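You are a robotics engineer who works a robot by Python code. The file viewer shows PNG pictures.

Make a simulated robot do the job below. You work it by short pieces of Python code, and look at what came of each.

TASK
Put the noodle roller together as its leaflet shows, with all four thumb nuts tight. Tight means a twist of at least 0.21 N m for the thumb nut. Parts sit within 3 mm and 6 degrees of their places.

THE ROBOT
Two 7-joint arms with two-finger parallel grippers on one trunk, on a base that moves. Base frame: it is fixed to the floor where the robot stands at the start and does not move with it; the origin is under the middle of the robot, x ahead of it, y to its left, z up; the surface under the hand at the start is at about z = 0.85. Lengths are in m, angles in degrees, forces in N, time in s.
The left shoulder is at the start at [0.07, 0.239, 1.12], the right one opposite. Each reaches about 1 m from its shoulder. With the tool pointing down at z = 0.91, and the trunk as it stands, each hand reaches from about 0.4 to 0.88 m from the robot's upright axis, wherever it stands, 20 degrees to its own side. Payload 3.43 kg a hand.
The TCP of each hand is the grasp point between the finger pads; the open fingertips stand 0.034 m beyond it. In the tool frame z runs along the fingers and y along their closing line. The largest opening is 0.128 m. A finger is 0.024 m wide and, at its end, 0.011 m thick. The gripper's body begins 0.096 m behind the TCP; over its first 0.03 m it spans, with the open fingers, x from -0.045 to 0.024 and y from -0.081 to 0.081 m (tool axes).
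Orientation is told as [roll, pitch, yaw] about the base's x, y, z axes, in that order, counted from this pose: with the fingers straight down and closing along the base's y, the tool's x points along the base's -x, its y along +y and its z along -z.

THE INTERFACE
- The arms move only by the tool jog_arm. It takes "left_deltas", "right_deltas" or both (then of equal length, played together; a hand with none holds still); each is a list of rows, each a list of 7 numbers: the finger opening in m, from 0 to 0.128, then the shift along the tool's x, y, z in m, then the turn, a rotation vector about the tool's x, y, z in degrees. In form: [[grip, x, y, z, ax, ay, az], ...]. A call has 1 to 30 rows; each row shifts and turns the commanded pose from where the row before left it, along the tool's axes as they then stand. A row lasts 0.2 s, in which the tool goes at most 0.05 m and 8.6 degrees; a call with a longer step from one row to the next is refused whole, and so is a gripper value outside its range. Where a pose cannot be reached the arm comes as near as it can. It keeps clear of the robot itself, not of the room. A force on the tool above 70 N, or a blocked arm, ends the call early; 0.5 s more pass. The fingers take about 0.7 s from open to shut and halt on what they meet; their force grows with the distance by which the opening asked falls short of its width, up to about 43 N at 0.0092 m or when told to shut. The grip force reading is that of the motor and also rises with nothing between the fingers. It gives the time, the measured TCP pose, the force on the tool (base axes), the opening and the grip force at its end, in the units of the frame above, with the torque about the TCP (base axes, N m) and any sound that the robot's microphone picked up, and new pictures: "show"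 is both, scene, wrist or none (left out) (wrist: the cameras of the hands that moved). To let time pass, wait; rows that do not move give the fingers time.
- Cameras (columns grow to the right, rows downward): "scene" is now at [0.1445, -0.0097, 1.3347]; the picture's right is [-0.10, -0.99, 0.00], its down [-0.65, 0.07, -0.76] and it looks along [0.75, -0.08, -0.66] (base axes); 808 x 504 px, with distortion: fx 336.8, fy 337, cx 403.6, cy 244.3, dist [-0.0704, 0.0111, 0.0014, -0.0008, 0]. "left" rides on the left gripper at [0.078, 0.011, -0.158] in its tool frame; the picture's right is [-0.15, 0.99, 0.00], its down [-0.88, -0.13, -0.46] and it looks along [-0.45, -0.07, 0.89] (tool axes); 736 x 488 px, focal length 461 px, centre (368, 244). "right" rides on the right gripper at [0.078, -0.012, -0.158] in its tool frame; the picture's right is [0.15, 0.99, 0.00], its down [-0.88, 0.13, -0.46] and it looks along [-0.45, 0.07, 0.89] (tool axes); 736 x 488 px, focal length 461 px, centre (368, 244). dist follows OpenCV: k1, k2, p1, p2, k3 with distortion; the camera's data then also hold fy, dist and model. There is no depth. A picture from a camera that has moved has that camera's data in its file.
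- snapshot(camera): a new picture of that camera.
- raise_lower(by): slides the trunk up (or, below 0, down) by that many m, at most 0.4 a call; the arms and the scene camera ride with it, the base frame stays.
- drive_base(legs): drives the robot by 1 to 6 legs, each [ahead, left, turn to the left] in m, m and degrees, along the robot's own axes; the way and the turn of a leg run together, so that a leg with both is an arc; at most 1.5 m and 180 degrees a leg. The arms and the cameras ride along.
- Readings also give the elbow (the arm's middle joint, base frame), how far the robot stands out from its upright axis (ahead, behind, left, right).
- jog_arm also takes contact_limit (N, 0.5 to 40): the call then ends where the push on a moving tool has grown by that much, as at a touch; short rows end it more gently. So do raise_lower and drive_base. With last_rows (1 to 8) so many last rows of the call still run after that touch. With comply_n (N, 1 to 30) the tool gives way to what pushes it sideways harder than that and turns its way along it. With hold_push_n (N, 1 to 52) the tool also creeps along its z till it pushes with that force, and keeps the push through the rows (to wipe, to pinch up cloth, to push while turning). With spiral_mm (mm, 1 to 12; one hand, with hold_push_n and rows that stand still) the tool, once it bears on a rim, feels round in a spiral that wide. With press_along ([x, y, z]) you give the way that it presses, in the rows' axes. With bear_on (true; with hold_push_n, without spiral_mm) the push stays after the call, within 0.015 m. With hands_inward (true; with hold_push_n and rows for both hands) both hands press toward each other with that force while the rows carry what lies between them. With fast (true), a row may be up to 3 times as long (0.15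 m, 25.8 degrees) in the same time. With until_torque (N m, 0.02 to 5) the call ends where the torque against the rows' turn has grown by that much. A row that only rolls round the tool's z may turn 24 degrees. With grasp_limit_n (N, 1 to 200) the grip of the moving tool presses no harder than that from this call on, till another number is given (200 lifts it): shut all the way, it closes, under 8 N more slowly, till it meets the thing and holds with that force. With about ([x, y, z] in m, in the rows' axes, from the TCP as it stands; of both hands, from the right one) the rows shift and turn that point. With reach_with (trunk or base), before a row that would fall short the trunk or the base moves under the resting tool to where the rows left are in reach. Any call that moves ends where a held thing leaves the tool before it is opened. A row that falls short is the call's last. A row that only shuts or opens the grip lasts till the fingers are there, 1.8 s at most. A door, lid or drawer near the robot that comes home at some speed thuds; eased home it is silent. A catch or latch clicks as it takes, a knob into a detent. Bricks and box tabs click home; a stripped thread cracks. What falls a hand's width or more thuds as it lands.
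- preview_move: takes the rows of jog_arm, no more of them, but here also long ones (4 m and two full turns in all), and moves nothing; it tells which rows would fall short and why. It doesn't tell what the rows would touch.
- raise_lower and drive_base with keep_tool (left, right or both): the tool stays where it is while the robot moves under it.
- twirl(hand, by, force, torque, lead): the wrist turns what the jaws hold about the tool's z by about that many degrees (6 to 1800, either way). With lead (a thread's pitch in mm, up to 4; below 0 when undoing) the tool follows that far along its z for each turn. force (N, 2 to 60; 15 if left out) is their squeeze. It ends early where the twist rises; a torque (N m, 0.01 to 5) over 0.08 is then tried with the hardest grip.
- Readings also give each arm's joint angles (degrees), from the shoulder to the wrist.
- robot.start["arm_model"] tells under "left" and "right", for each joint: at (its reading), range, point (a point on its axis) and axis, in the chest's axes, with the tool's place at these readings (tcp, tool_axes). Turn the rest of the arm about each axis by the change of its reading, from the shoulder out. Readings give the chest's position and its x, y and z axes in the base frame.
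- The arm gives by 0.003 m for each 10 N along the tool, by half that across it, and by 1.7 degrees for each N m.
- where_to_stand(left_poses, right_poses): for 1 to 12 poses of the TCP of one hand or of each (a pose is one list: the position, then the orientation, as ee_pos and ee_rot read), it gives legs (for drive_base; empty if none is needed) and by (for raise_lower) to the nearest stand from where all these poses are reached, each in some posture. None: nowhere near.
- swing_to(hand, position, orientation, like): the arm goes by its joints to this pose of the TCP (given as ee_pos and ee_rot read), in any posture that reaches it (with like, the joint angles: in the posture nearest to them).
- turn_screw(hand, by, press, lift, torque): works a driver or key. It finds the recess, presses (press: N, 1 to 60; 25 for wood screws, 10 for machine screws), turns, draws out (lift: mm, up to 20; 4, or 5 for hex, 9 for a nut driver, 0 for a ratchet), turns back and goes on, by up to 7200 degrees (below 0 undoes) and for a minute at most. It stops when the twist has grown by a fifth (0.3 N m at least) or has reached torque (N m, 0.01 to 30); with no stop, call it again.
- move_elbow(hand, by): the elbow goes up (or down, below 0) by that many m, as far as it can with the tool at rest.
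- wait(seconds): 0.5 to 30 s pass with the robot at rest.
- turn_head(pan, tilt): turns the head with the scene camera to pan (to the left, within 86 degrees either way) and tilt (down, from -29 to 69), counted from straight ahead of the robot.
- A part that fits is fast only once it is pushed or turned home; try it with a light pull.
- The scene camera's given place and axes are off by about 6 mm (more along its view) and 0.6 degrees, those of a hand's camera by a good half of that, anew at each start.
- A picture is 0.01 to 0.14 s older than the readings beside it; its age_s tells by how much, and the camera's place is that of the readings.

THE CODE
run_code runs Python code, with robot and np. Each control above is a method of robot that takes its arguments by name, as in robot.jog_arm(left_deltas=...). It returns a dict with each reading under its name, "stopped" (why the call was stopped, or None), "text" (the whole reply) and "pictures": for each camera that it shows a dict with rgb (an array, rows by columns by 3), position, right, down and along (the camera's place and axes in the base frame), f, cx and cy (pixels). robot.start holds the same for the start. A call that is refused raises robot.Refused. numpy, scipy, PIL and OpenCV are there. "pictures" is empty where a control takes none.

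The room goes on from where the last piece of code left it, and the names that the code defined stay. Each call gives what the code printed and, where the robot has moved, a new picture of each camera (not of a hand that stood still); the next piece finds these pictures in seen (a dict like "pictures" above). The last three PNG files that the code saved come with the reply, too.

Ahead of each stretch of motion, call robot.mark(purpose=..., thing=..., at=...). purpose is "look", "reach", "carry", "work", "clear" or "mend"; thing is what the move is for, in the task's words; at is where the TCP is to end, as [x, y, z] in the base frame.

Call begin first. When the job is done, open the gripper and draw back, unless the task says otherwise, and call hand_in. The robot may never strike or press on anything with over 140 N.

Request:
begin()

```text
The code runs in /workdir/runs/start0.
clock: 0.0
left_ee_pos: [0.676, 0.1878, 1.097]
left_ee_rot: [0.1, 0.0, 0.0]
left_force: [-0.3, -0.4, -0.6]
left_ft_torque: [-0.01, 0.0, -0.05]
left_opening: 0.1278
left_gripper_force: 0.1
left_joint angles: [99.2, 27.5, -70.5, 77.8, -86.8, 114.7, -127.6]
left_elbow: [0.4597, 0.4085, 1.1913]
right_ee_pos: [0.4816, -0.2023, 1.1057]
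right_ee_rot: [0.0, 0.2, 0.0]
right_force: [0.0, 0.1, 0.2]
right_ft_torque: [-0.03, -0.01, 0.0]
right_opening: 0.1279
right_gripper_force: 0.0
right_joint angles: [99.4, 40.6, -63.5, 116.4, -67.5, 115.1, -97.4]
right_elbow: [0.4058, -0.4969, 1.1884]
trunk travel left (down, up): [-0.6, 0.34]
robot x, y, heading: [-0.0003, -0.0019, -0.0]
stands out: [0.732, 0.299, 0.494, 0.578]
chest position: [0.006, 0.0003, 1.1202]
chest axes: [[1.0, 0.0, -0.0045], [0.0, 1.0, 0.0003], [0.0045, -0.0003, 1.0]]
head pan, tilt: [-6.0, 40.7]
at 0 s; pictures: scene, right, left
```

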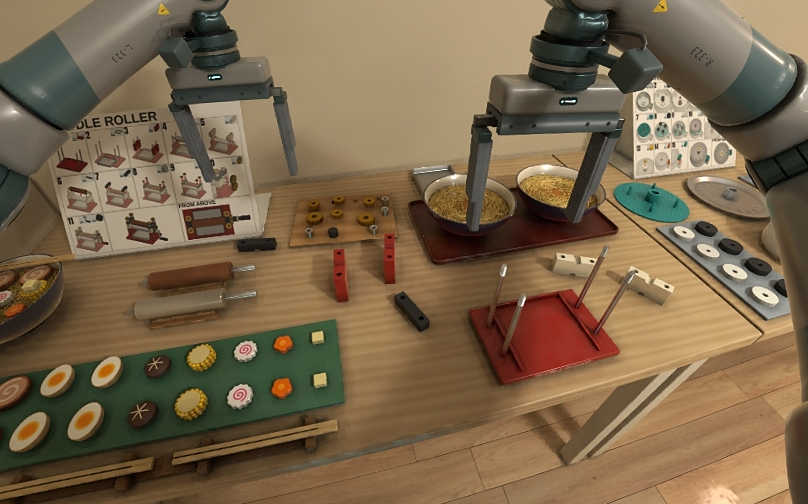

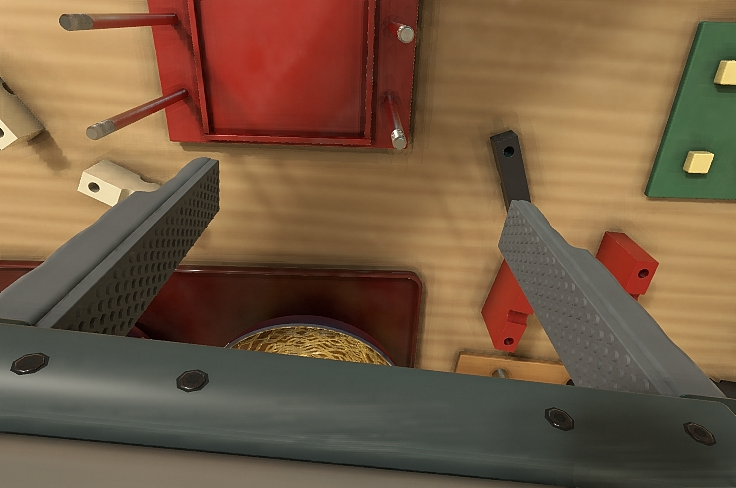

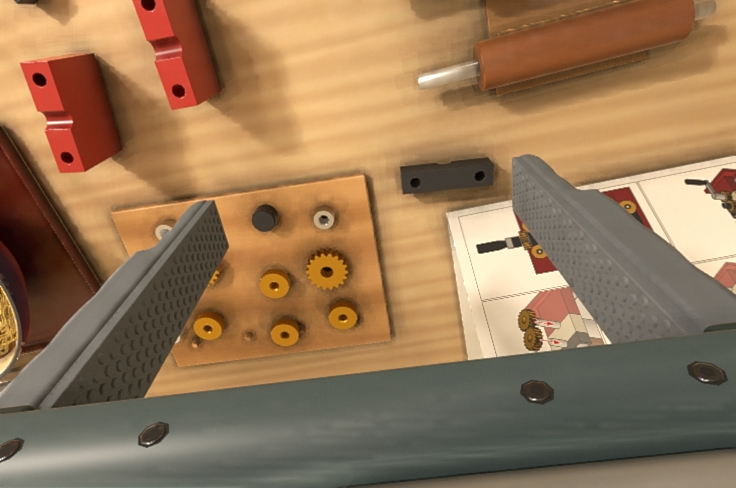

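```python
import numpy as np, cv2, os
from PIL import Image
print(robot.start.keys())
for k,v in robot.start.items():
    if k not in('pictures','text'): print(k, v)
for c,p in robot.start['pictures'].items():
    print(c,{k:(v if k!='rgb' else v.shape) for k,v in p.items()})
def crop(p,x0,y0,x1,y1,s,name):
    rgb=p['rgb'] if isinstance(p,dict) else p
    im=Image.fromarray(rgb[y0:y1,x0:x1]).resize((int((x1-x0)*s),int((y1-y0)*s)),Image.LANCZOS)
    im.save(name)
crop(robot.start['pictures']['scene'],40,90,280,270,5,'a.png')
crop(robot.start['pictures']['scene'],220,170,460,350,5,'b.png')
crop(robot.start['pictures']['scene'],450,220,690,400,5,'c.png')
print([m for m in dir(robot) if not m.startswith('_')])
```

```text
dict_keys(['stopped', 'text', 'clock', 'left_ee_pos', 'left_ee_rot', 'left_force', 'left_ft_torque', 'left_opening', 'left_gripper_force', 'left_joint angles', 'left_elbow', 'right_ee_pos', 'right_ee_rot', 'right_force', 'right_ft_torque', 'right_opening', 'right_gripper_force', 'right_joint angles', 'right_elbow', 'trunk travel left (down, up)', 'robot x, y, heading', 'stands out', 'chest position', 'chest axes', 'head pan, tilt', 'pictures', 'arm_model'])
stopped None
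clock 0.0
left_ee_pos [0.676, 0.1878, 1.097]
left_ee_rot [0.1, 0.0, 0.0]
left_force [-0.3, -0.4, -0.6]
left_ft_torque [-0.01, 0.0, -0.05]
left_opening 0.1278
left_gripper_force 0.1
left_joint angles [99.2, 27.5, -70.5, 77.8, -86.8, 114.7, -127.6]
left_elbow [0.4597, 0.4085, 1.1913]
right_ee_pos [0.4816, -0.2023, 1.1057]
right_ee_rot [0.0, 0.2, 0.0]
right_force [0.0, 0.1, 0.2]
right_ft_torque [-0.03, -0.01, 0.0]
right_opening 0.1279
right_gripper_force 0.0
right_joint angles [99.4, 40.6, -63.5, 116.4, -67.5, 115.1, -97.4]
right_elbow [0.4058, -0.4969, 1.1884]
trunk travel left (down, up) [-0.6, 0.34]
robot x, y, heading [-0.0003, -0.0019, -0.0]
stands out [0.732, 0.299, 0.494, 0.578]
chest position [0.006, 0.0003, 1.1202]
chest axes [[1.0, 0.0, -0.0045], [0.0, 1.0, 0.0003], [0.0045, -0.0003, 1.0]]
head pan, tilt [-6.0, 40.7]
arm_model {'left': {'at': [99.16, 27.46, -70.51, 77.78, -86.81, 114.67, -127.59], 'range': [[-66.0, 170.0], [-23.0, 147.0], [-147.0, 147.0], [2.0, 144.0], [-164.0, 164.0], [-115.0, 115.0], [-172.0, 172.0]], 'point': [[0.065, 0.1636, 0.0006], [0.065, 0.2397, 0.0006], [0.1775, 0.299, 0.0192], [0.4522, 0.41, 0.0758], [0.5369, 0.3529, 0.1232], [0.663, 0.1881, 0.2198], [0.6635, 0.1881, 0.1648]], 'axis': [[0.0, -1.0, 0.0003], [-0.1637, 0.0003, 0.9865], [-0.8754, -0.4611, -0.1451], [0.306, -0.2962, -0.9048], [-0.551, 0.7199, -0.4221], [0.7922, 0.6102, 0.0066], [-0.0084, 0.0001, 1.0]], 'slides': [False, False, False, False, False, False, False], 'tcp': [0.665, 0.1881, -0.0162], 'tool_axes': [[-1.0, -0.0003, -0.0084], [-0.0003, 1.0, -0.0001], [0.0084, -0.0001, -1.0]]}, 'right': {'at': [99.45, 40.61, -63.5, 116.41, -67.49, 115.1, -97.45], 'range': [[-66.0, 170.0], [-23.0, 147.0], [-147.0, 147.0], [2.0, 144.0], [-164.0, 164.0], [-115.0, 115.0], [-172.0, 172.0]],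 'point': [[0.065, -0.163, 0.0007], [0.065, -0.2391, 0.0007], [0.1611, -0.3228, 0.0172], [0.4018, -0.4958, 0.0732], [0.4432, -0.4083, 0.1305], [0.4693, -0.2027, 0.2277], [0.4698, -0.2027, 0.1727]], 'axis': [[0.0, -1.0, 0.0003], [0.1686, -0.0003, -0.9857], [0.7482, -0.6509, 0.1281], [-0.4372, -0.3385, 0.8332], [0.1142, 0.8981, 0.4248], [-0.9915, 0.1298, -0.008], [0.008, -0.0004, -1.0]], 'slides': [False, False, False, False, False, False, False], 'tcp': [0.4712, -0.2028, -0.0083], 'tool_axes': [[-1.0, 0.0002, -0.008], [0.0002, 1.0, -0.0004], [0.008, -0.0004, -1.0]]}}
scene {'position': array([ 0.1445, -0.0097,  1.3347]), 'right': array([-1.047e-01, -9.945e-01,  2.000e-04]), 'down': array([-0.6514,  0.0684, -0.7557]), 'along': array([ 0.7515, -0.0792, -0.655 ]), 'f': 336.8, 'cx': 403.6, 'cy': 244.3, 'fy': 337.0, 'dist': array([-0.0704,  0.0111,  0.0014, -0.0008,  0.    ]), 'model': 'radial', 'age_s': 0.024, 'rgb': (504, 808, 3)}
right {'position': array([ 0.4032, -0.2162,  1.2648]), 'right': array([-1.464e-01,  9.892e-01, -1.000e-04]), 'down': array([0.8806, 0.1303, 0.4557]), 'along': array([ 0.4507,  0.0666, -0.8902]), 'f': 460.8, 'cx': 368.0, 'cy': 244.0, 'age_s': 0.031, 'rgb': (488, 736, 3)}
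left {'position': array([0.5986, 0.1978, 1.2557]), 'right': array([1.448e-01, 9.895e-01, 1.000e-04]), 'down': array([ 0.881, -0.129,  0.455]), 'along': array([ 0.4503, -0.0659, -0.8904]), 'f': 460.8, 'cx': 368.0, 'cy': 244.0, 'age_s': 0.039, 'rgb': (488, 736, 3)}
['Refused', 'start']
at 0 s; pictures: a.png, b.png, c.png
```

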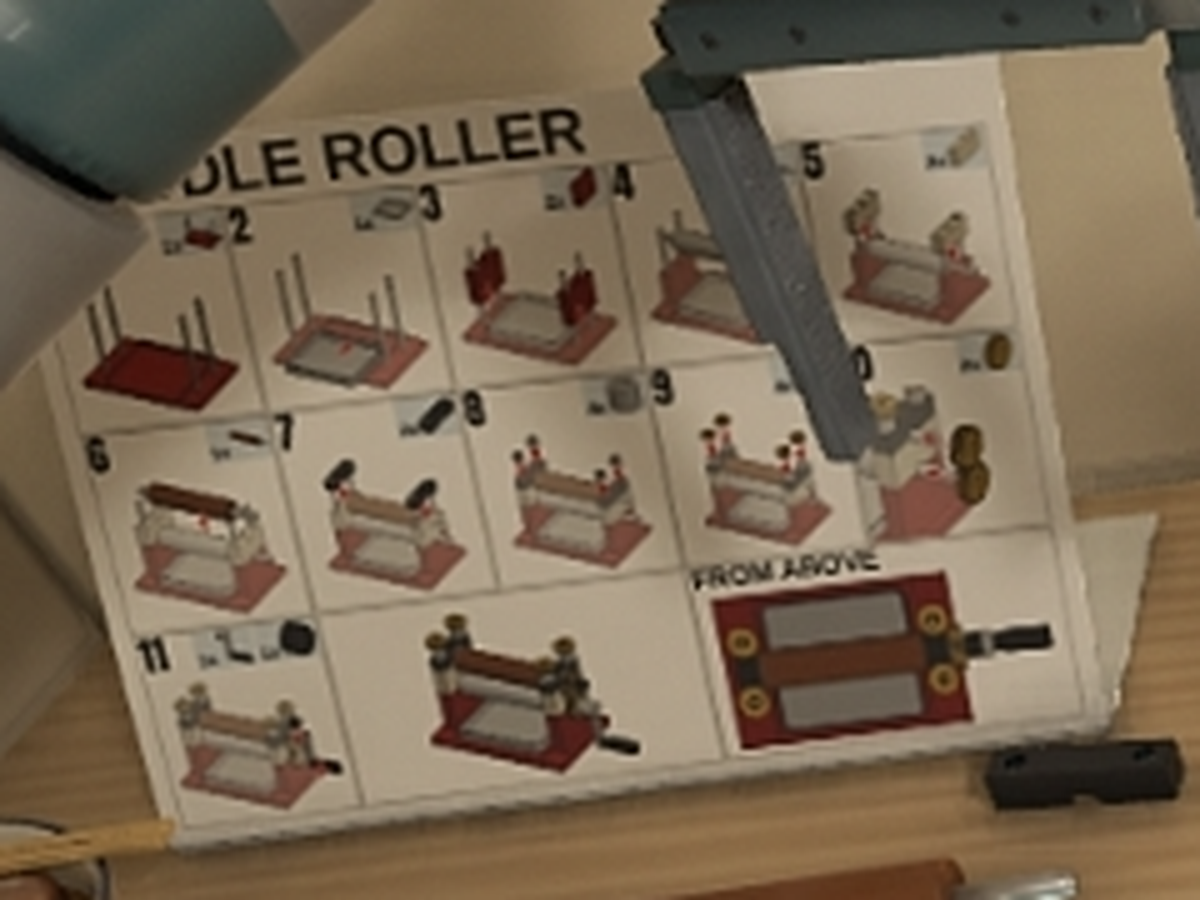

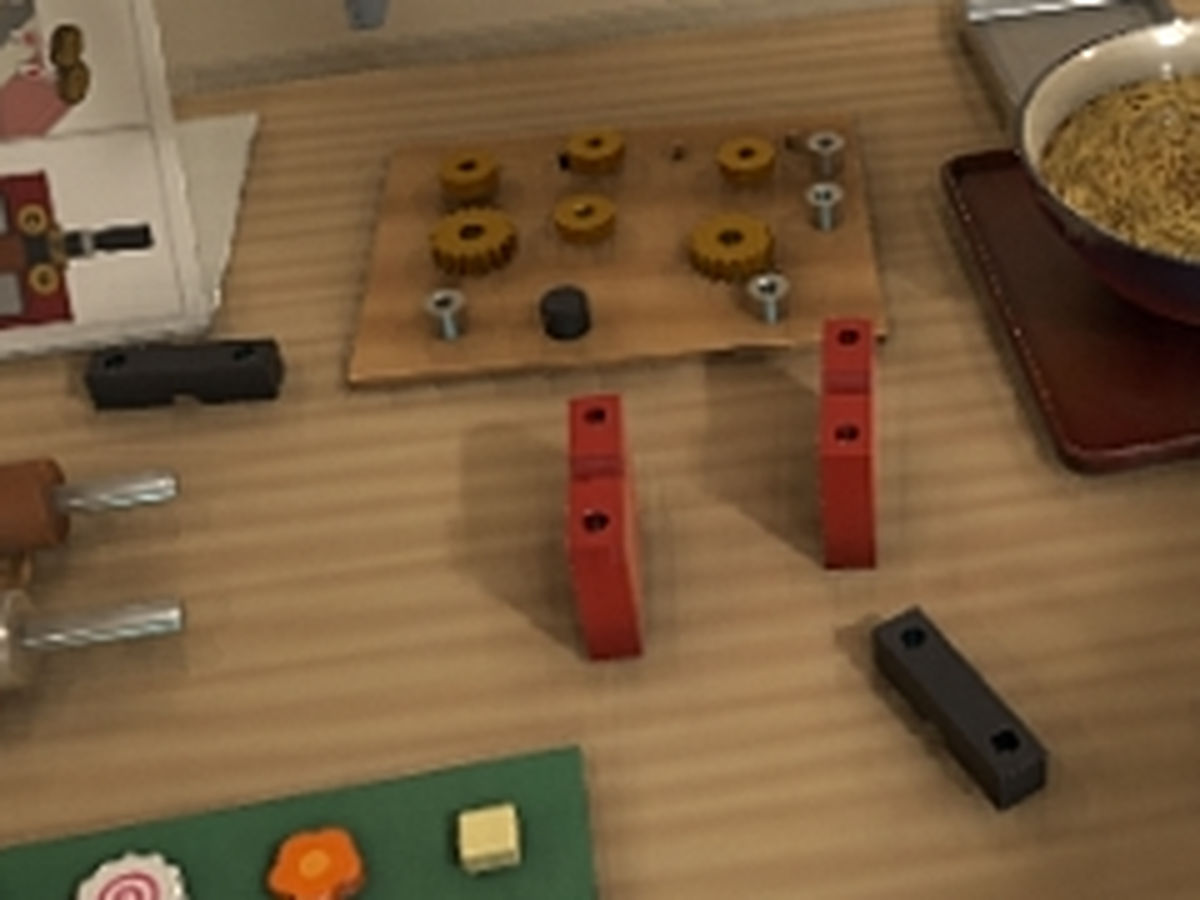

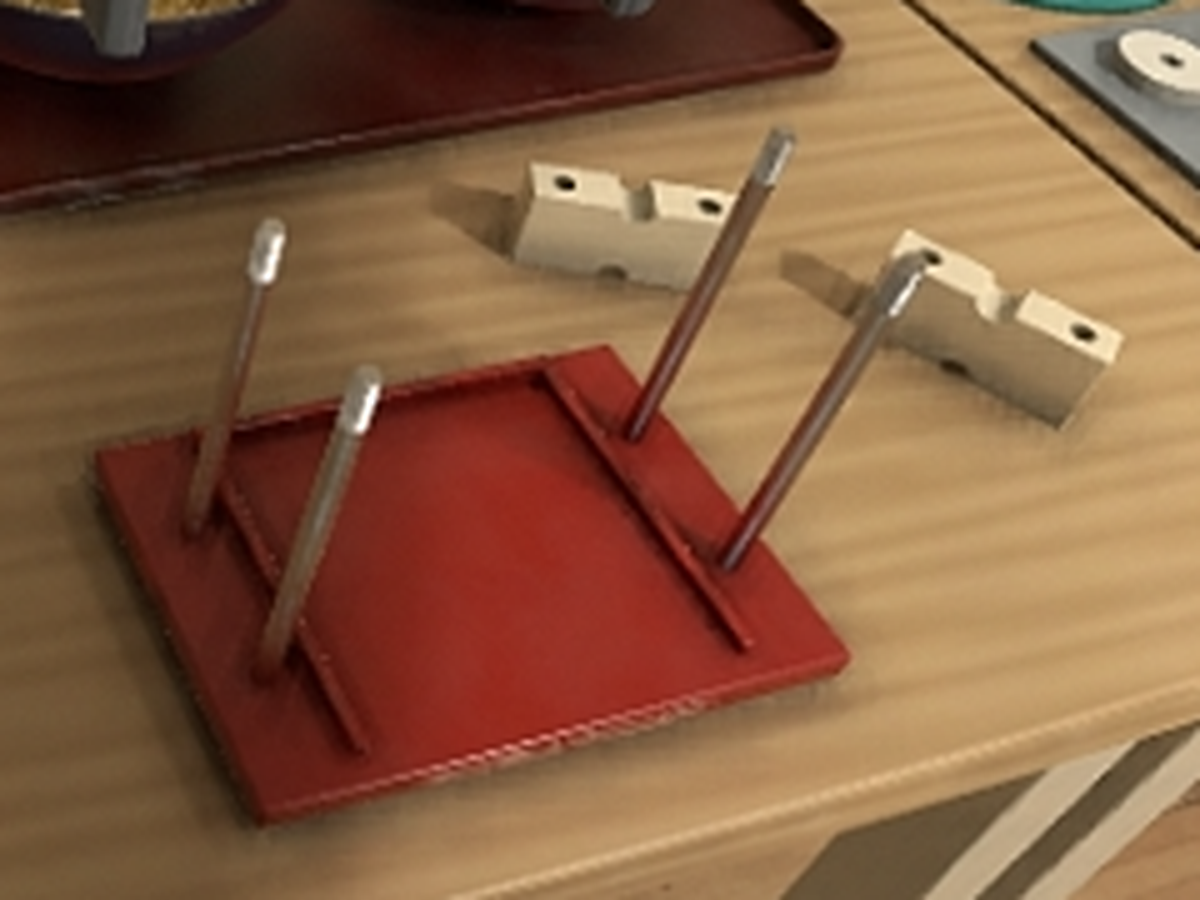

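```python
S0=robot.start['pictures']
crop(S0['scene'],390,90,690,290,4,'a.png')
crop(S0['scene'],0,200,300,400,4,'b.png')
crop(S0['left'],80,130,736,400,2.2,'c.png')
```

```text
at 0 s; pictures: a.png, b.png, c.png
```

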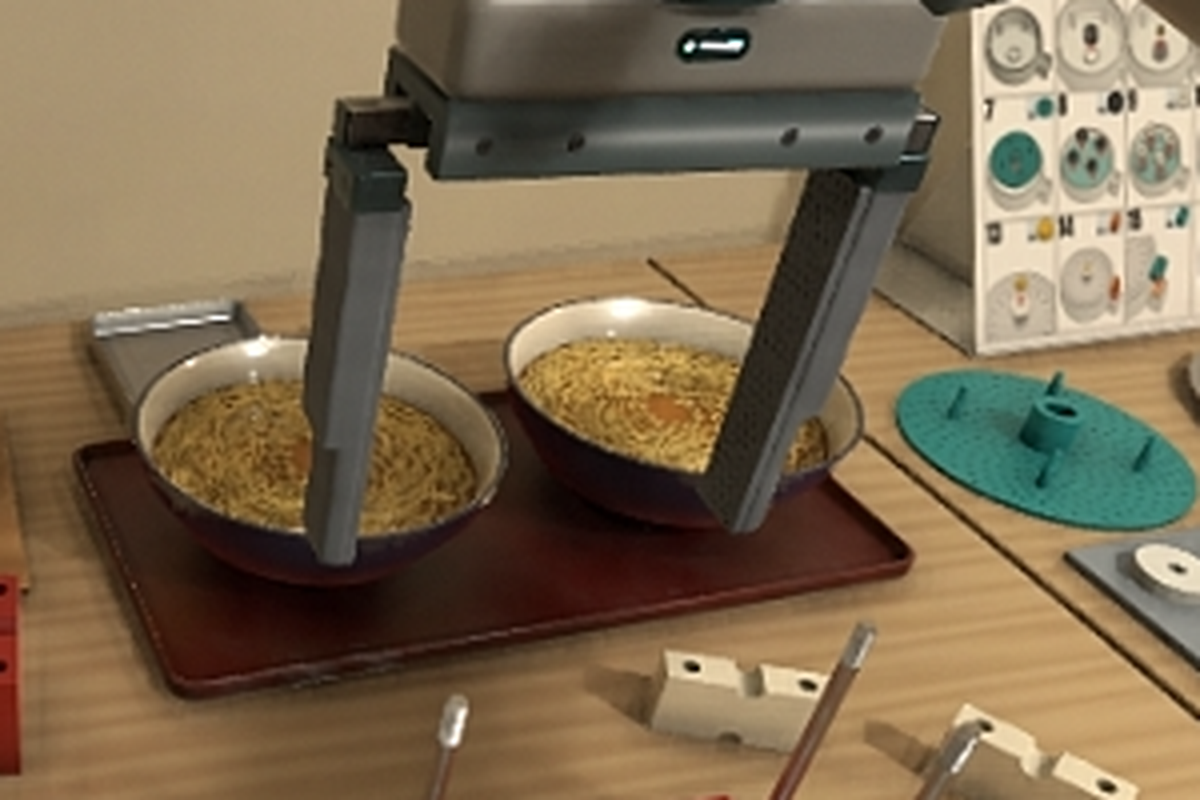

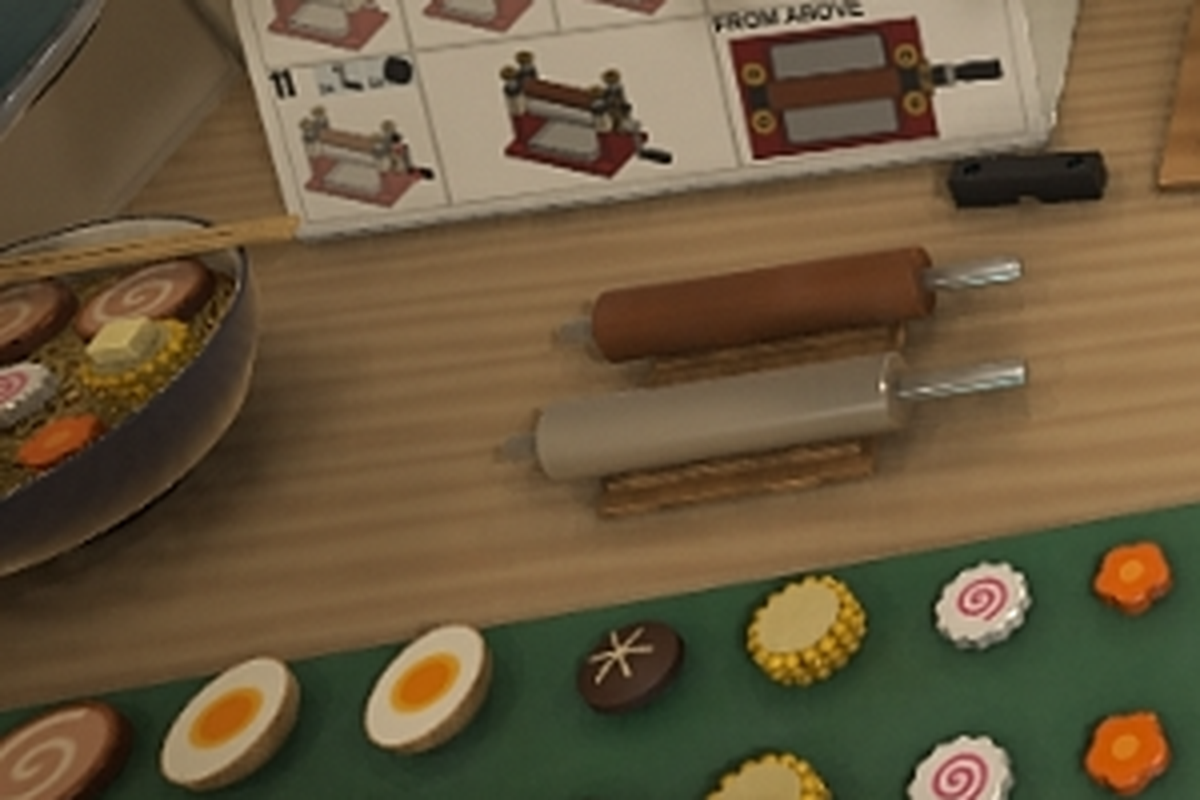

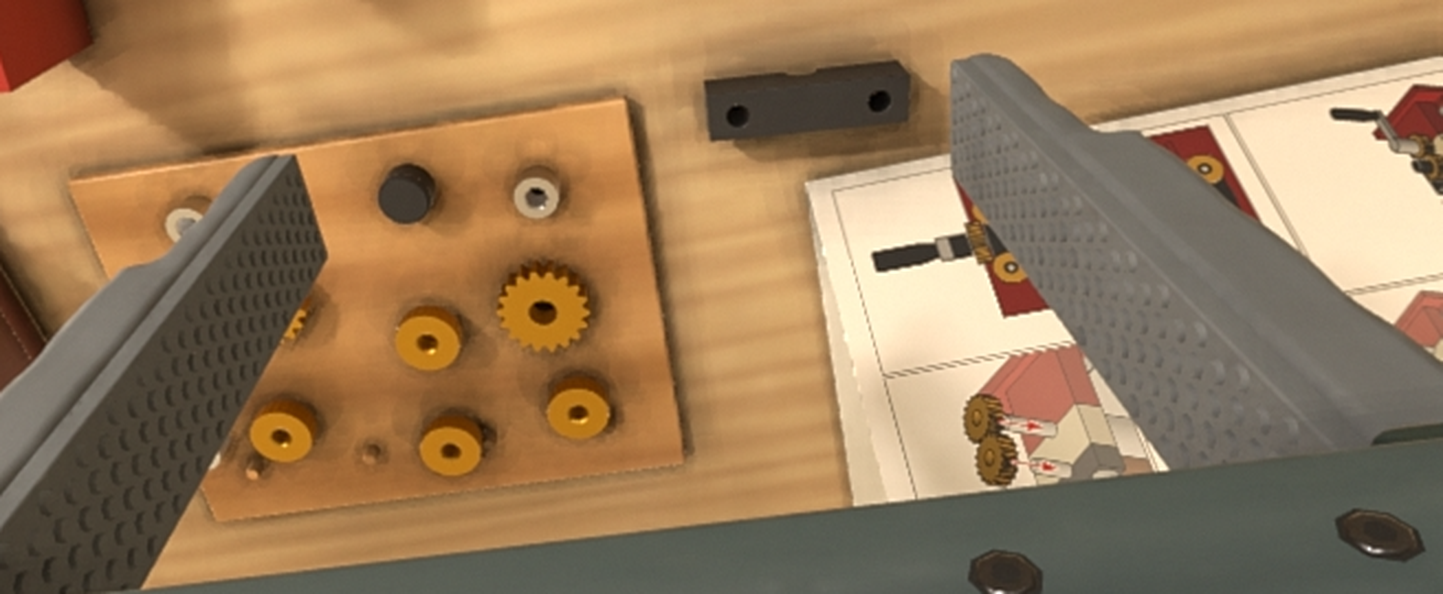

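```python
from scipy.spatial.transform import Rotation as Rot, Slerp
from scipy.optimize import least_squares
np.set_printoptions(precision=4,suppress=True,linewidth=160)
R0=np.diag([-1.,1,-1])
def rpy2R(r): return Rot.from_euler('xyz',r,degrees=True).as_matrix()@R0
def R2rpy(R): return Rot.from_matrix(R@R0.T).as_euler('xyz',degrees=True)
def camK(p):
    return np.array([[p['f'],0,p['cx']],[0,p.get('fy',p['f']),p['cy']],[0,0,1.]])
def camR(p):
    M=np.array([p['right'],p['down'],p['along']],float).T
    u,s,vt=np.linalg.svd(M); return u@vt
def ray(p,u,v):
    d=np.array(p.get('dist',np.zeros(5)),float)
    xy=cv2.undistortPoints(np.array([[[u,v]]],float),camK(p),d)[0,0]
    r=camR(p)@np.array([xy[0],xy[1],1]); return np.array(p['position'],float),r/np.linalg.norm(r)
def onz(p,u,v,z=0.85):
    o,r=ray(p,u,v); return o+r*(z-o[2])/r[2]
def proj(p,X):
    X=np.atleast_2d(np.array(X,float)); Xc=(X-np.array(p['position']))@camR(p)
    d=np.array(p.get('dist',np.zeros(5)),float)
    uv,_=cv2.projectPoints(Xc,np.zeros(3),np.zeros(3),camK(p),d); uv=uv[:,0]
    return uv if len(uv)>1 else uv[0]
def tri(*obs):
    A=np.zeros((3,3));b=np.zeros(3);L=[]
    for p,u,v in obs:
        o,r=ray(p,u,v); M=np.eye(3)-np.outer(r,r);A+=M;b+=M@o;L.append((o,M))
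    X=np.linalg.solve(A,b); return X,[round(float(np.linalg.norm(M@(X-o))),4) for o,M in L]
sc=S0['scene']
for n,(u,v) in dict(leafL=(75,259),leafR=(262,227),boardFL=(290,246),boardFR=(397,238),boardBL=(298,200),boardBR=(391,193),baseFL=(502,385),baseFR=(619,353),baseBL=(469,314),baseBR=(572,292),trayBL=(413,175),trayBR=(451,171),blk1=(257,248),blk2=(412,315),red1=(342,301),red2=(390,283),cream1=(571,276),cream2=(647,297),tableedge=(400,418),tableedge2=(760,336),wall1=(300,183),wall2=(560,155)).items():
    print(n,onz(sc,u,v))
# post tops
print(tri((sc,503.6,265),(S0['right'],399,143)))
print(tri((sc,523.4,295),(S0['right'],406,34)))
print(tri((sc,606.4,247),(S0['right'],93,132)))
print(tri((sc,632,272),(S0['right'],66,22)))
print('gear',tri((sc,314.4,216.5),(S0['left'],326.5,271.5)))
print('red',tri((sc,339,253),(S0['left'],178,91),(S0['right'],644,273)))
print('red',tri((sc,389.7,237.3),(S0['left'],67,157.5),(S0['right'],509,342)))
```

```text
leafL [0.729  0.6632 0.85  ]
leafR [0.798  0.2582 0.85  ]
boardFL [0.7212 0.1808 0.85  ]
boardFR [ 0.7237 -0.0558  0.85  ]
boardBL [0.9055 0.1877 0.85  ]
boardBR [ 0.9122 -0.0568  0.85  ]
baseFL [ 0.365  -0.1816  0.85  ]
baseFR [ 0.3928 -0.3925  0.85  ]
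baseBL [ 0.5001 -0.1644  0.85  ]
baseBR [ 0.5281 -0.3757  0.85  ]
trayBL [ 1.0023 -0.1275  0.85  ]
trayBR [ 1.0149 -0.2423  0.85  ]
blk1 [0.7222 0.2532 0.85  ]
blk2 [ 0.5089 -0.0631  0.85  ]
red1 [0.5538 0.0614 0.85  ]
red2 [ 0.5894 -0.0301  0.85  ]
cream1 [ 0.5687 -0.3941  0.85  ]
cream2 [ 0.4984 -0.5188  0.85  ]
tableedge [ 0.3342 -0.0248  0.85  ]
tableedge2 [ 0.3881 -0.6746  0.85  ]
wall1 [0.993  0.1939 0.85  ]
wall2 [ 1.0909 -0.6238  0.85  ]
(array([ 0.4699, -0.188 ,  0.9989]), [0.0001, 0.0001])
(array([ 0.4121, -0.195 ,  1.    ]), [0.0002, 0.0002])
(array([ 0.4893, -0.3621,  1.0003]), [0.001, 0.001])
(array([ 0.4326, -0.3677,  1.0023]), [0.0009, 0.0009])
gear (array([0.8175, 0.1294, 0.8615]), [0.0068, 0.0068])
red (array([0.608 , 0.0611, 0.9102]), [0.0077, 0.0235, 0.0299])
red (array([ 0.6642, -0.0399,  0.9106]), [0.007, 0.0047, 0.0031])
at 0 s; pictures: none, as the robot has not moved
```

```python
ST=dict(robot.start)
def upd(r):
    global ST
    for k,v in r.items():
        if k not in('pictures',): ST[k]=v
    return r
def pose(h): return np.array(ST[h+'_ee_pos'],float), rpy2R(ST[h+'_ee_rot'])
GR={'left':0.128,'right':0.128}
def asR(r):
    r=np.array(r,float); return r if r.shape==(3,3) else rpy2R(r)
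def sample_path(P0,Ra,g0,wps,v=0.045,w=8.0,n=None,blend=0.03,ease=True):
    Ps=[np.array(P0,float)];Rs=[Ra];Gs=[g0]
    for wp in wps:
        Ps.append(np.array(wp[0],float) if wp[0] is not None else Ps[-1]); Rs.append(asR(wp[1]) if len(wp)>1 and wp[1] is not None else Rs[-1]); Gs.append(wp[2] if len(wp)>2 and wp[2] is not None else Gs[-1])
    c=[0]
    for i in range(1,len(Ps)):
        a=np.degrees(Rot.from_matrix(Rs[i-1].T@Rs[i]).magnitude())
        c.append(c[-1]+max(np.linalg.norm(Ps[i]-Ps[i-1])/v,a/w,1e-3))
    c=np.array(c);T=c[-1];Ps=np.array(Ps)
    sl=Slerp(c,Rot.from_matrix(np.array(Rs)))
    def at(s):
        s=min(max(s,0),T)
        P=np.array([np.interp(s,c,Ps[:,k]) for k in range(3)])
        for i in range(1,len(c)-1):
            b=min(blend/v,(c[i]-c[i-1])/2,(c[i+1]-c[i])/2)
            if abs(s-c[i])<b:
                t=(s-c[i]+b)/(2*b)
                A=np.array([np.interp(c[i]-b,c,Ps[:,k]) for k in range(3)]);B=np.array([np.interp(c[i]+b,c,Ps[:,k]) for k in range(3)])
                P=(1-t)**2*A+2*t*(1-t)*Ps[i]+t*t*B
        return P,sl([s]).as_matrix()[0],float(np.interp(s,c,Gs))
    N=int(np.ceil(T+(1.0 if ease and T>1 else 0)-1e-9)); N=max(N,1)
    if n is not None: N=max(N,n)
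    wt=np.ones(N)
    if ease and N>2: wt[0]=wt[-1]=0.5
    s=np.cumsum(wt)/wt.sum()*T
    return [at(x) for x in s]
def to_rows(P,R,samples):
    rows=[]
    for Pn,Rn,g in samples:
        d=R.T@(Pn-P); a=np.degrees(Rot.from_matrix(R.T@Rn).as_rotvec())
        rows.append([float(min(max(g,0),0.128))]+[float(x) for x in d]+[float(x) for x in a]); P,R=Pn,Rn
    return rows
def plan(h,wps,**k):
    P,R=pose(h); return to_rows(P,R,sample_path(P,R,GR[h],wps,**k))
def brief(r,hs=('left','right')):
    print('t',r.get('clock'),'stopped:',r.get('stopped'))
    for h in hs:
        print(' ',h,r.get(h+'_ee_pos'),r.get(h+'_ee_rot'),'F',r.get(h+'_force'),'T',r.get(h+'_ft_torque'),'open',r.get(h+'_opening'),'gf',r.get(h+'_gripper_force'),'q',r.get(h+'_joint angles'))
    known=set(robot.start.keys())
    for k,v in r.items():
        if k not in known: print('  ',k,':',v)
def prev(left=None,right=None,**k):
    a={}
    if left: a['left_deltas']=plan('left',left,**k)[:30]
    if right: a['right_deltas']=plan('right',right,**k)[:30]
    if left and right:
        n=max(len(a['left_deltas']),len(a['right_deltas']))
        a['left_deltas']=plan('left',left,n=n,**k);a['right_deltas']=plan('right',right,n=n,**k)
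    r=robot.preview_move(**a); print(r['text']); return r
def go(left=None,right=None,v=0.045,w=8.0,blend=0.03,ease=True,hold=0,quiet=False,**kw):
    W={h:x for h,x in(('left',left),('right',right)) if x}
    k=dict(v=v,w=w,blend=blend,ease=ease)
    n=max(len(plan(h,x,**k)) for h,x in W.items())
    rows={h:plan(h,x,n=n,**k) for h,x in W.items()}
    for h in rows: rows[h]+= [[rows[h][-1][0],0,0,0,0,0,0]]*hold
    n+=hold
    for i in range(0,n,30):
        r=upd(robot.jog_arm(**{h+'_deltas':rows[h][i:i+30] for h in rows},**kw))
        for h in rows: GR[h]=rows[h][min(i+30,n)-1][0]
        if r['stopped']: break
    if not quiet: brief(r,list(W))
    return r
# leaflet plane
A=onz(sc,75,259);B=onz(sc,262,227);e=(B-A)/np.linalg.norm(B-A)
o,r=ray(sc,240,101); TR=o+r*((B-o)@e)/(r@e); print('top right',TR, 'yaw',np.degrees(np.arctan2(e[0],-e[1])))
up=(TR-B);Hh=np.linalg.norm(up);up/=Hh;print(Hh,up,np.degrees(np.arccos(up[2])))
nrm=np.cross(e,up);print(nrm); LC=(A+B)/2+up*Hh*0.45;print(LC)
CAM={'left':np.array([0.078,0.011,-0.158]),'right':np.array([0.078,-0.012,-0.158])}
def handcam(h,P,R):
    p=S0[h];Ra=rpy2R(robot.start[h+'_ee_rot']);Pa=np.array(robot.start[h+'_ee_pos'])
    Rc=R@Ra.T
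    return dict(position=P+Rc@(p['position']-Pa),right=Rc@p['right'],down=Rc@p['down'],along=Rc@p['along'],f=p['f'],cx=368,cy=244)
for P,rpy in [([0.62,0.42,1.02],[0,-40,15]),([0.60,0.42,1.05],[0,-35,15]),([0.62,0.42,1.06],[0,-45,15])]:
    c=handcam('left',np.array(P),rpy2R(rpy));print(P,rpy,c['position']);print(proj(c,[A,B,TR,A+up*Hh,LC]))
```

```text
top right [0.9872 0.2904 1.0845] yaw 9.67343574728935
0.3029793086954176 [0.6242 0.1064 0.774 ] 39.28631486365128
[-0.763  -0.1301  0.6332]
[0.8486 0.4752 0.9555]
[0.62, 0.42, 1.02] [0, -40, 15] [0.4615 0.3882 1.0918]
[[618.8875  99.3967]
 [123.3062 142.8828]
 [193.3877 451.2322]
 [598.6037 410.6995]
 [385.5591 275.8398]]
[0.6, 0.42, 1.05] [0, -35, 15] [0.4482 0.39   1.1356]
[[593.5675 115.4452]
 [143.9211 152.1899]
 [195.2666 450.7966]
 [589.3802 414.8322]
 [381.5456 277.994 ]]
[0.62, 0.42, 1.06] [0, -45, 15] [0.4561 0.3867 1.1175]
[[608.047   33.6155]
 [116.785   78.6319]
 [197.4413 381.0917]
 [579.2716 340.7535]
 [377.9032 212.1308]]
at 0 s; pictures: none, as the robot has not moved
```

```python
for P,rpy in [([0.64,0.44,1.07],[0,-47,16]),([0.66,0.44,1.10],[0,-40,16]),([0.66,0.45,1.12],[0,-38,17])]:
    c=handcam('left',np.array(P),rpy2R(rpy));print(P,rpy,c['position']);print(proj(c,[A,B,B+up*0.265,A+up*0.265,LC]))
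    r=prev(left=[(P,rpy,0.0)])
```

```text
[0.64, 0.44, 1.07] [0, -47, 16] [0.4749 0.4033 1.1216]
[[595.7719  -4.9215]
 [ 68.5896  36.7214]
 [157.3285 330.5756]
 [564.8365 288.2385]
 [353.3585 185.0335]]
every row is in reach
[0.66, 0.44, 1.1] [0, -40, 16] [0.5021 0.4054 1.1718]
[[594.2568  -8.4809]
 [ 86.5904  26.064 ]
 [154.0386 329.2327]
 [576.9907 290.9356]
 [358.4214 177.0207]]
every row is in reach
[0.66, 0.45, 1.12] [0, -38, 17] [0.5052 0.4134 1.1974]
[[571.1739  -8.6135]
 [ 79.1823  15.5546]
 [138.4418 317.9237]
 [558.6338 284.103 ]
 [343.4955 167.7022]]
every row is in reach
at 0 s; pictures: scene
```

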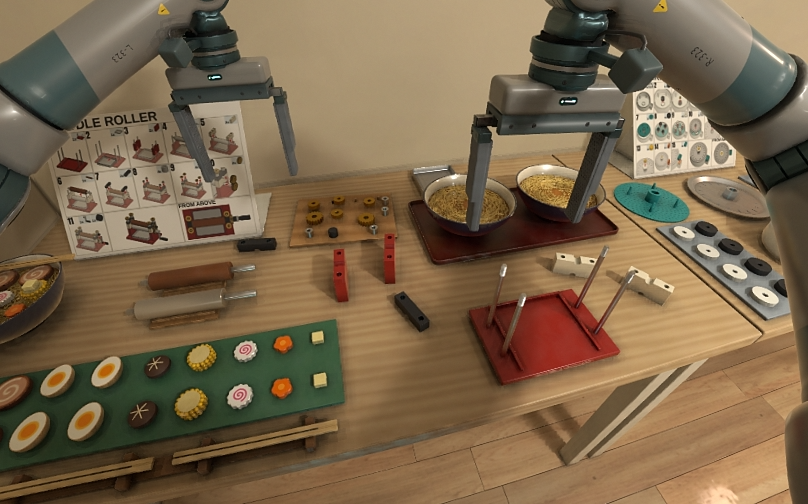

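```python
robot.mark(purpose='look',thing='leaflet',at=[0.66,0.45,1.10])
r=go(left=[([0.66,0.45,1.10],[0,-39,17],0.004)],show='wrist')
L1=r['pictures']['left']
im=L1['rgb'][::-1,::-1].copy()
crop(im,130,150,430,400,4,'a.png');crop(im,380,150,680,400,4,'b.png');crop(im,130,338,680,488,2.5,'c.png')
```

```text
t 3.0 stopped: None
  left [0.6568, 0.4497, 1.1005] [-0.2, -39.1, 16.9] F [-0.3, 0.0, -0.3] T [0.03, 0.0, 0.01] open 0.0033 gf 0.1 q [105.2, 65.7, -82.7, 110.0, -110.9, 87.9, -121.2]
   left joints allow a turn about the tool's z of : [50.0, -300.0]
at 3 s; pictures: scene, left, a.png, b.png, c.png
```

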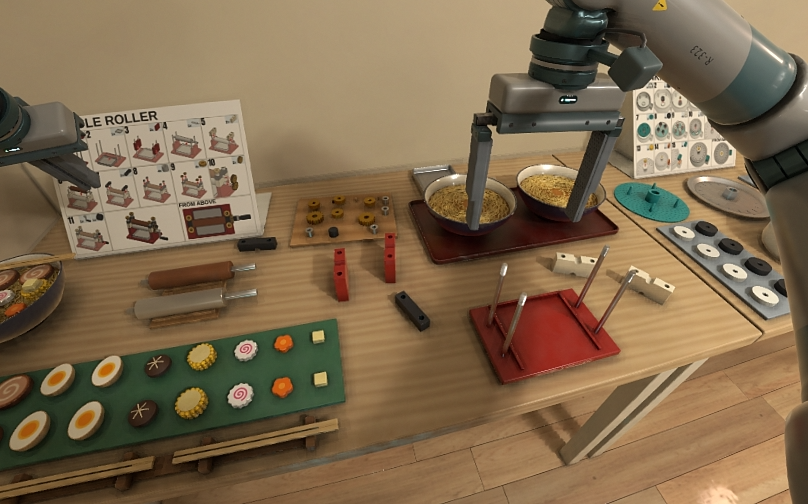

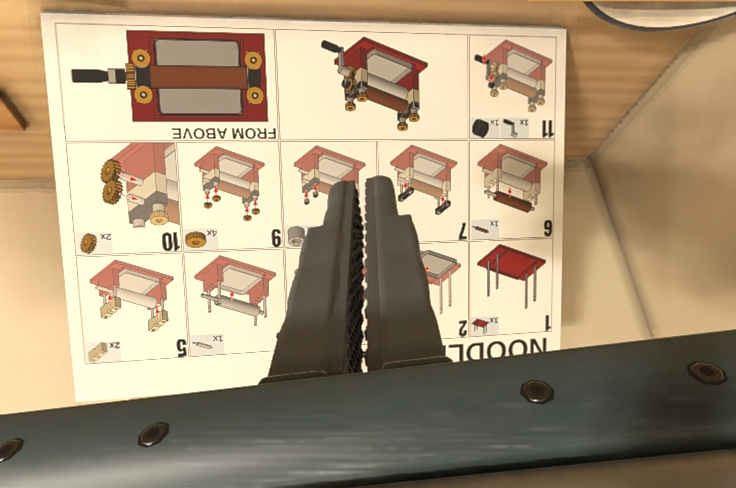

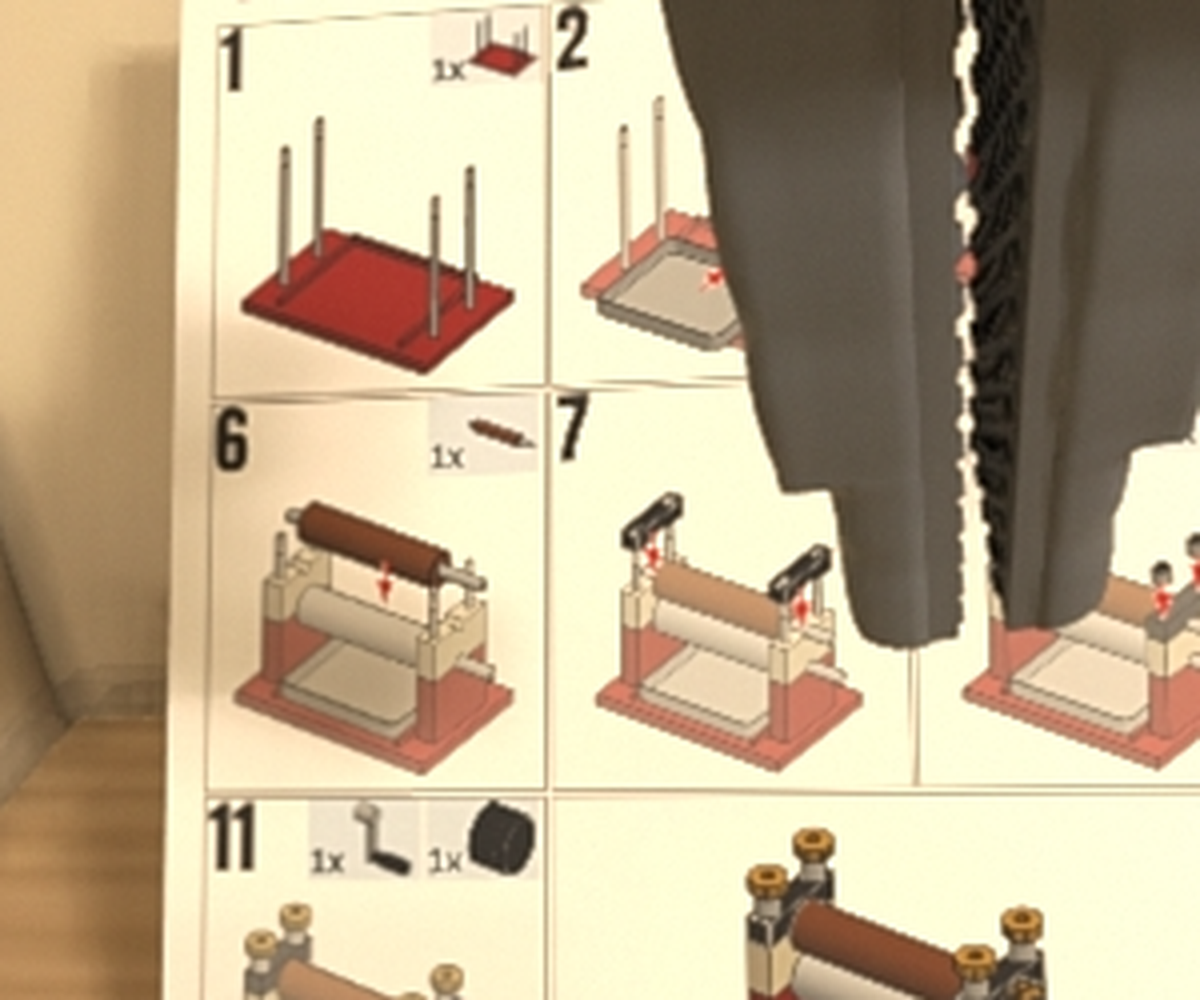

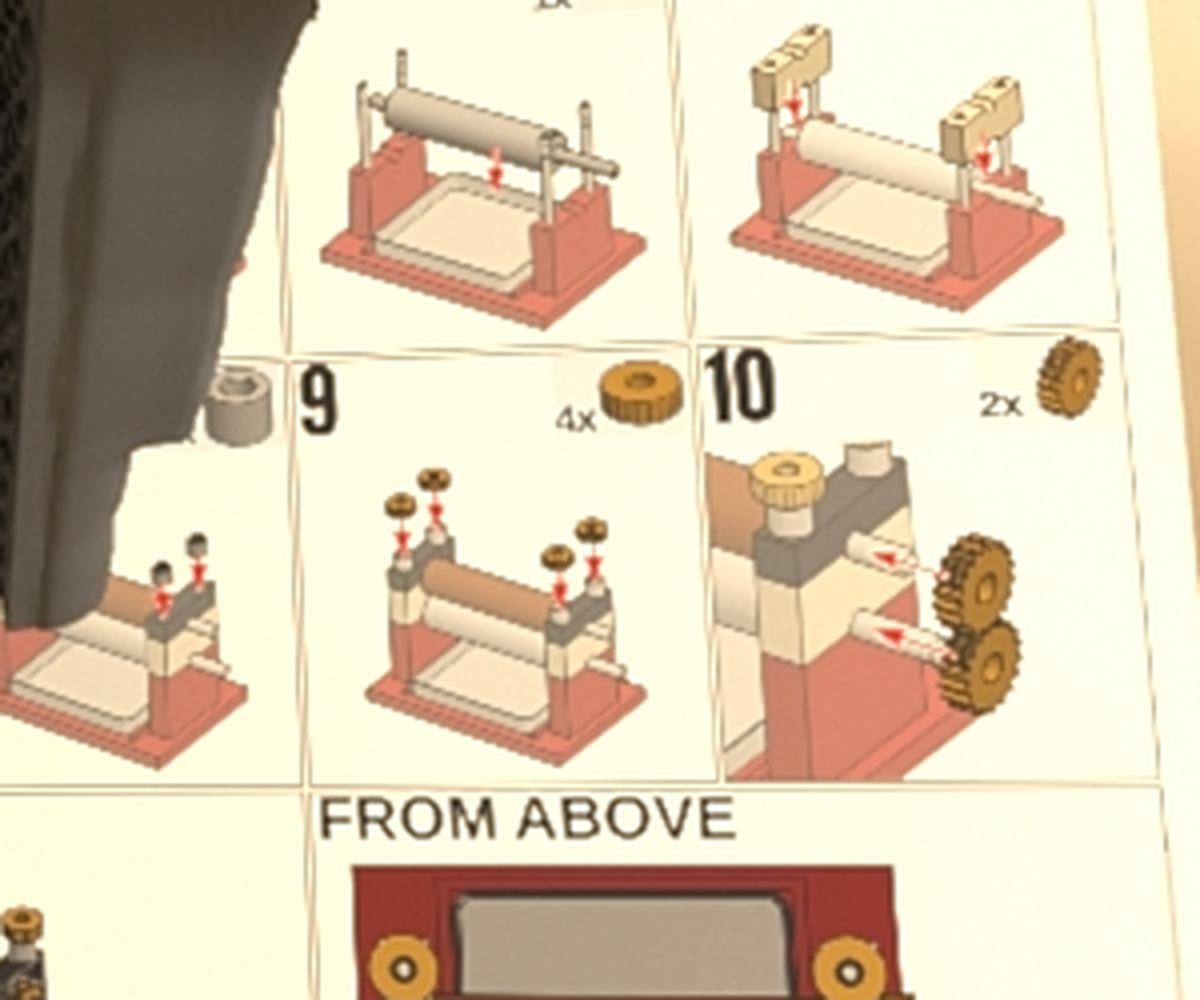

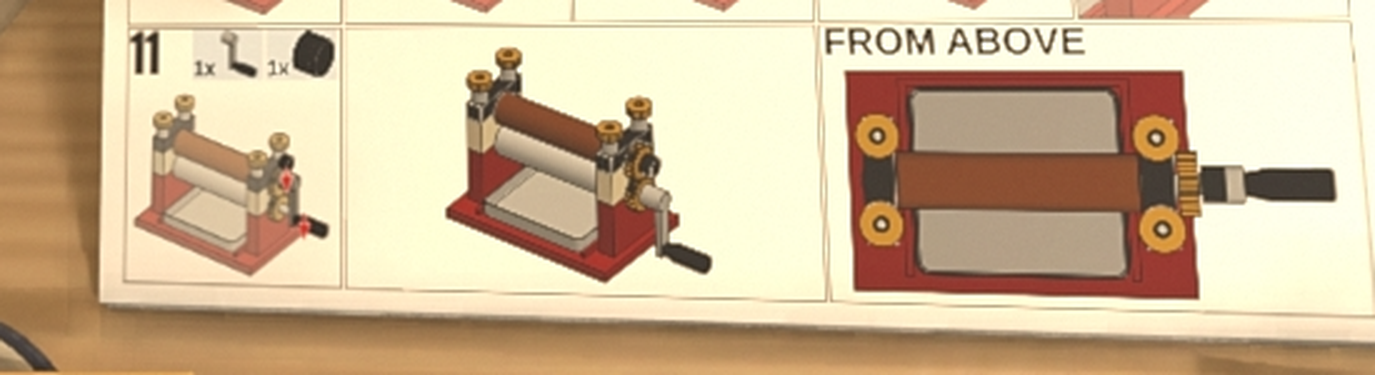

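```python
crop(im,300,345,430,465,9,'a.png');crop(im,180,345,280,460,9,'b.png');crop(im,455,345,680,475,6,'c.png')
```

```text
at 3 s; pictures: a.png, b.png, c.png
```

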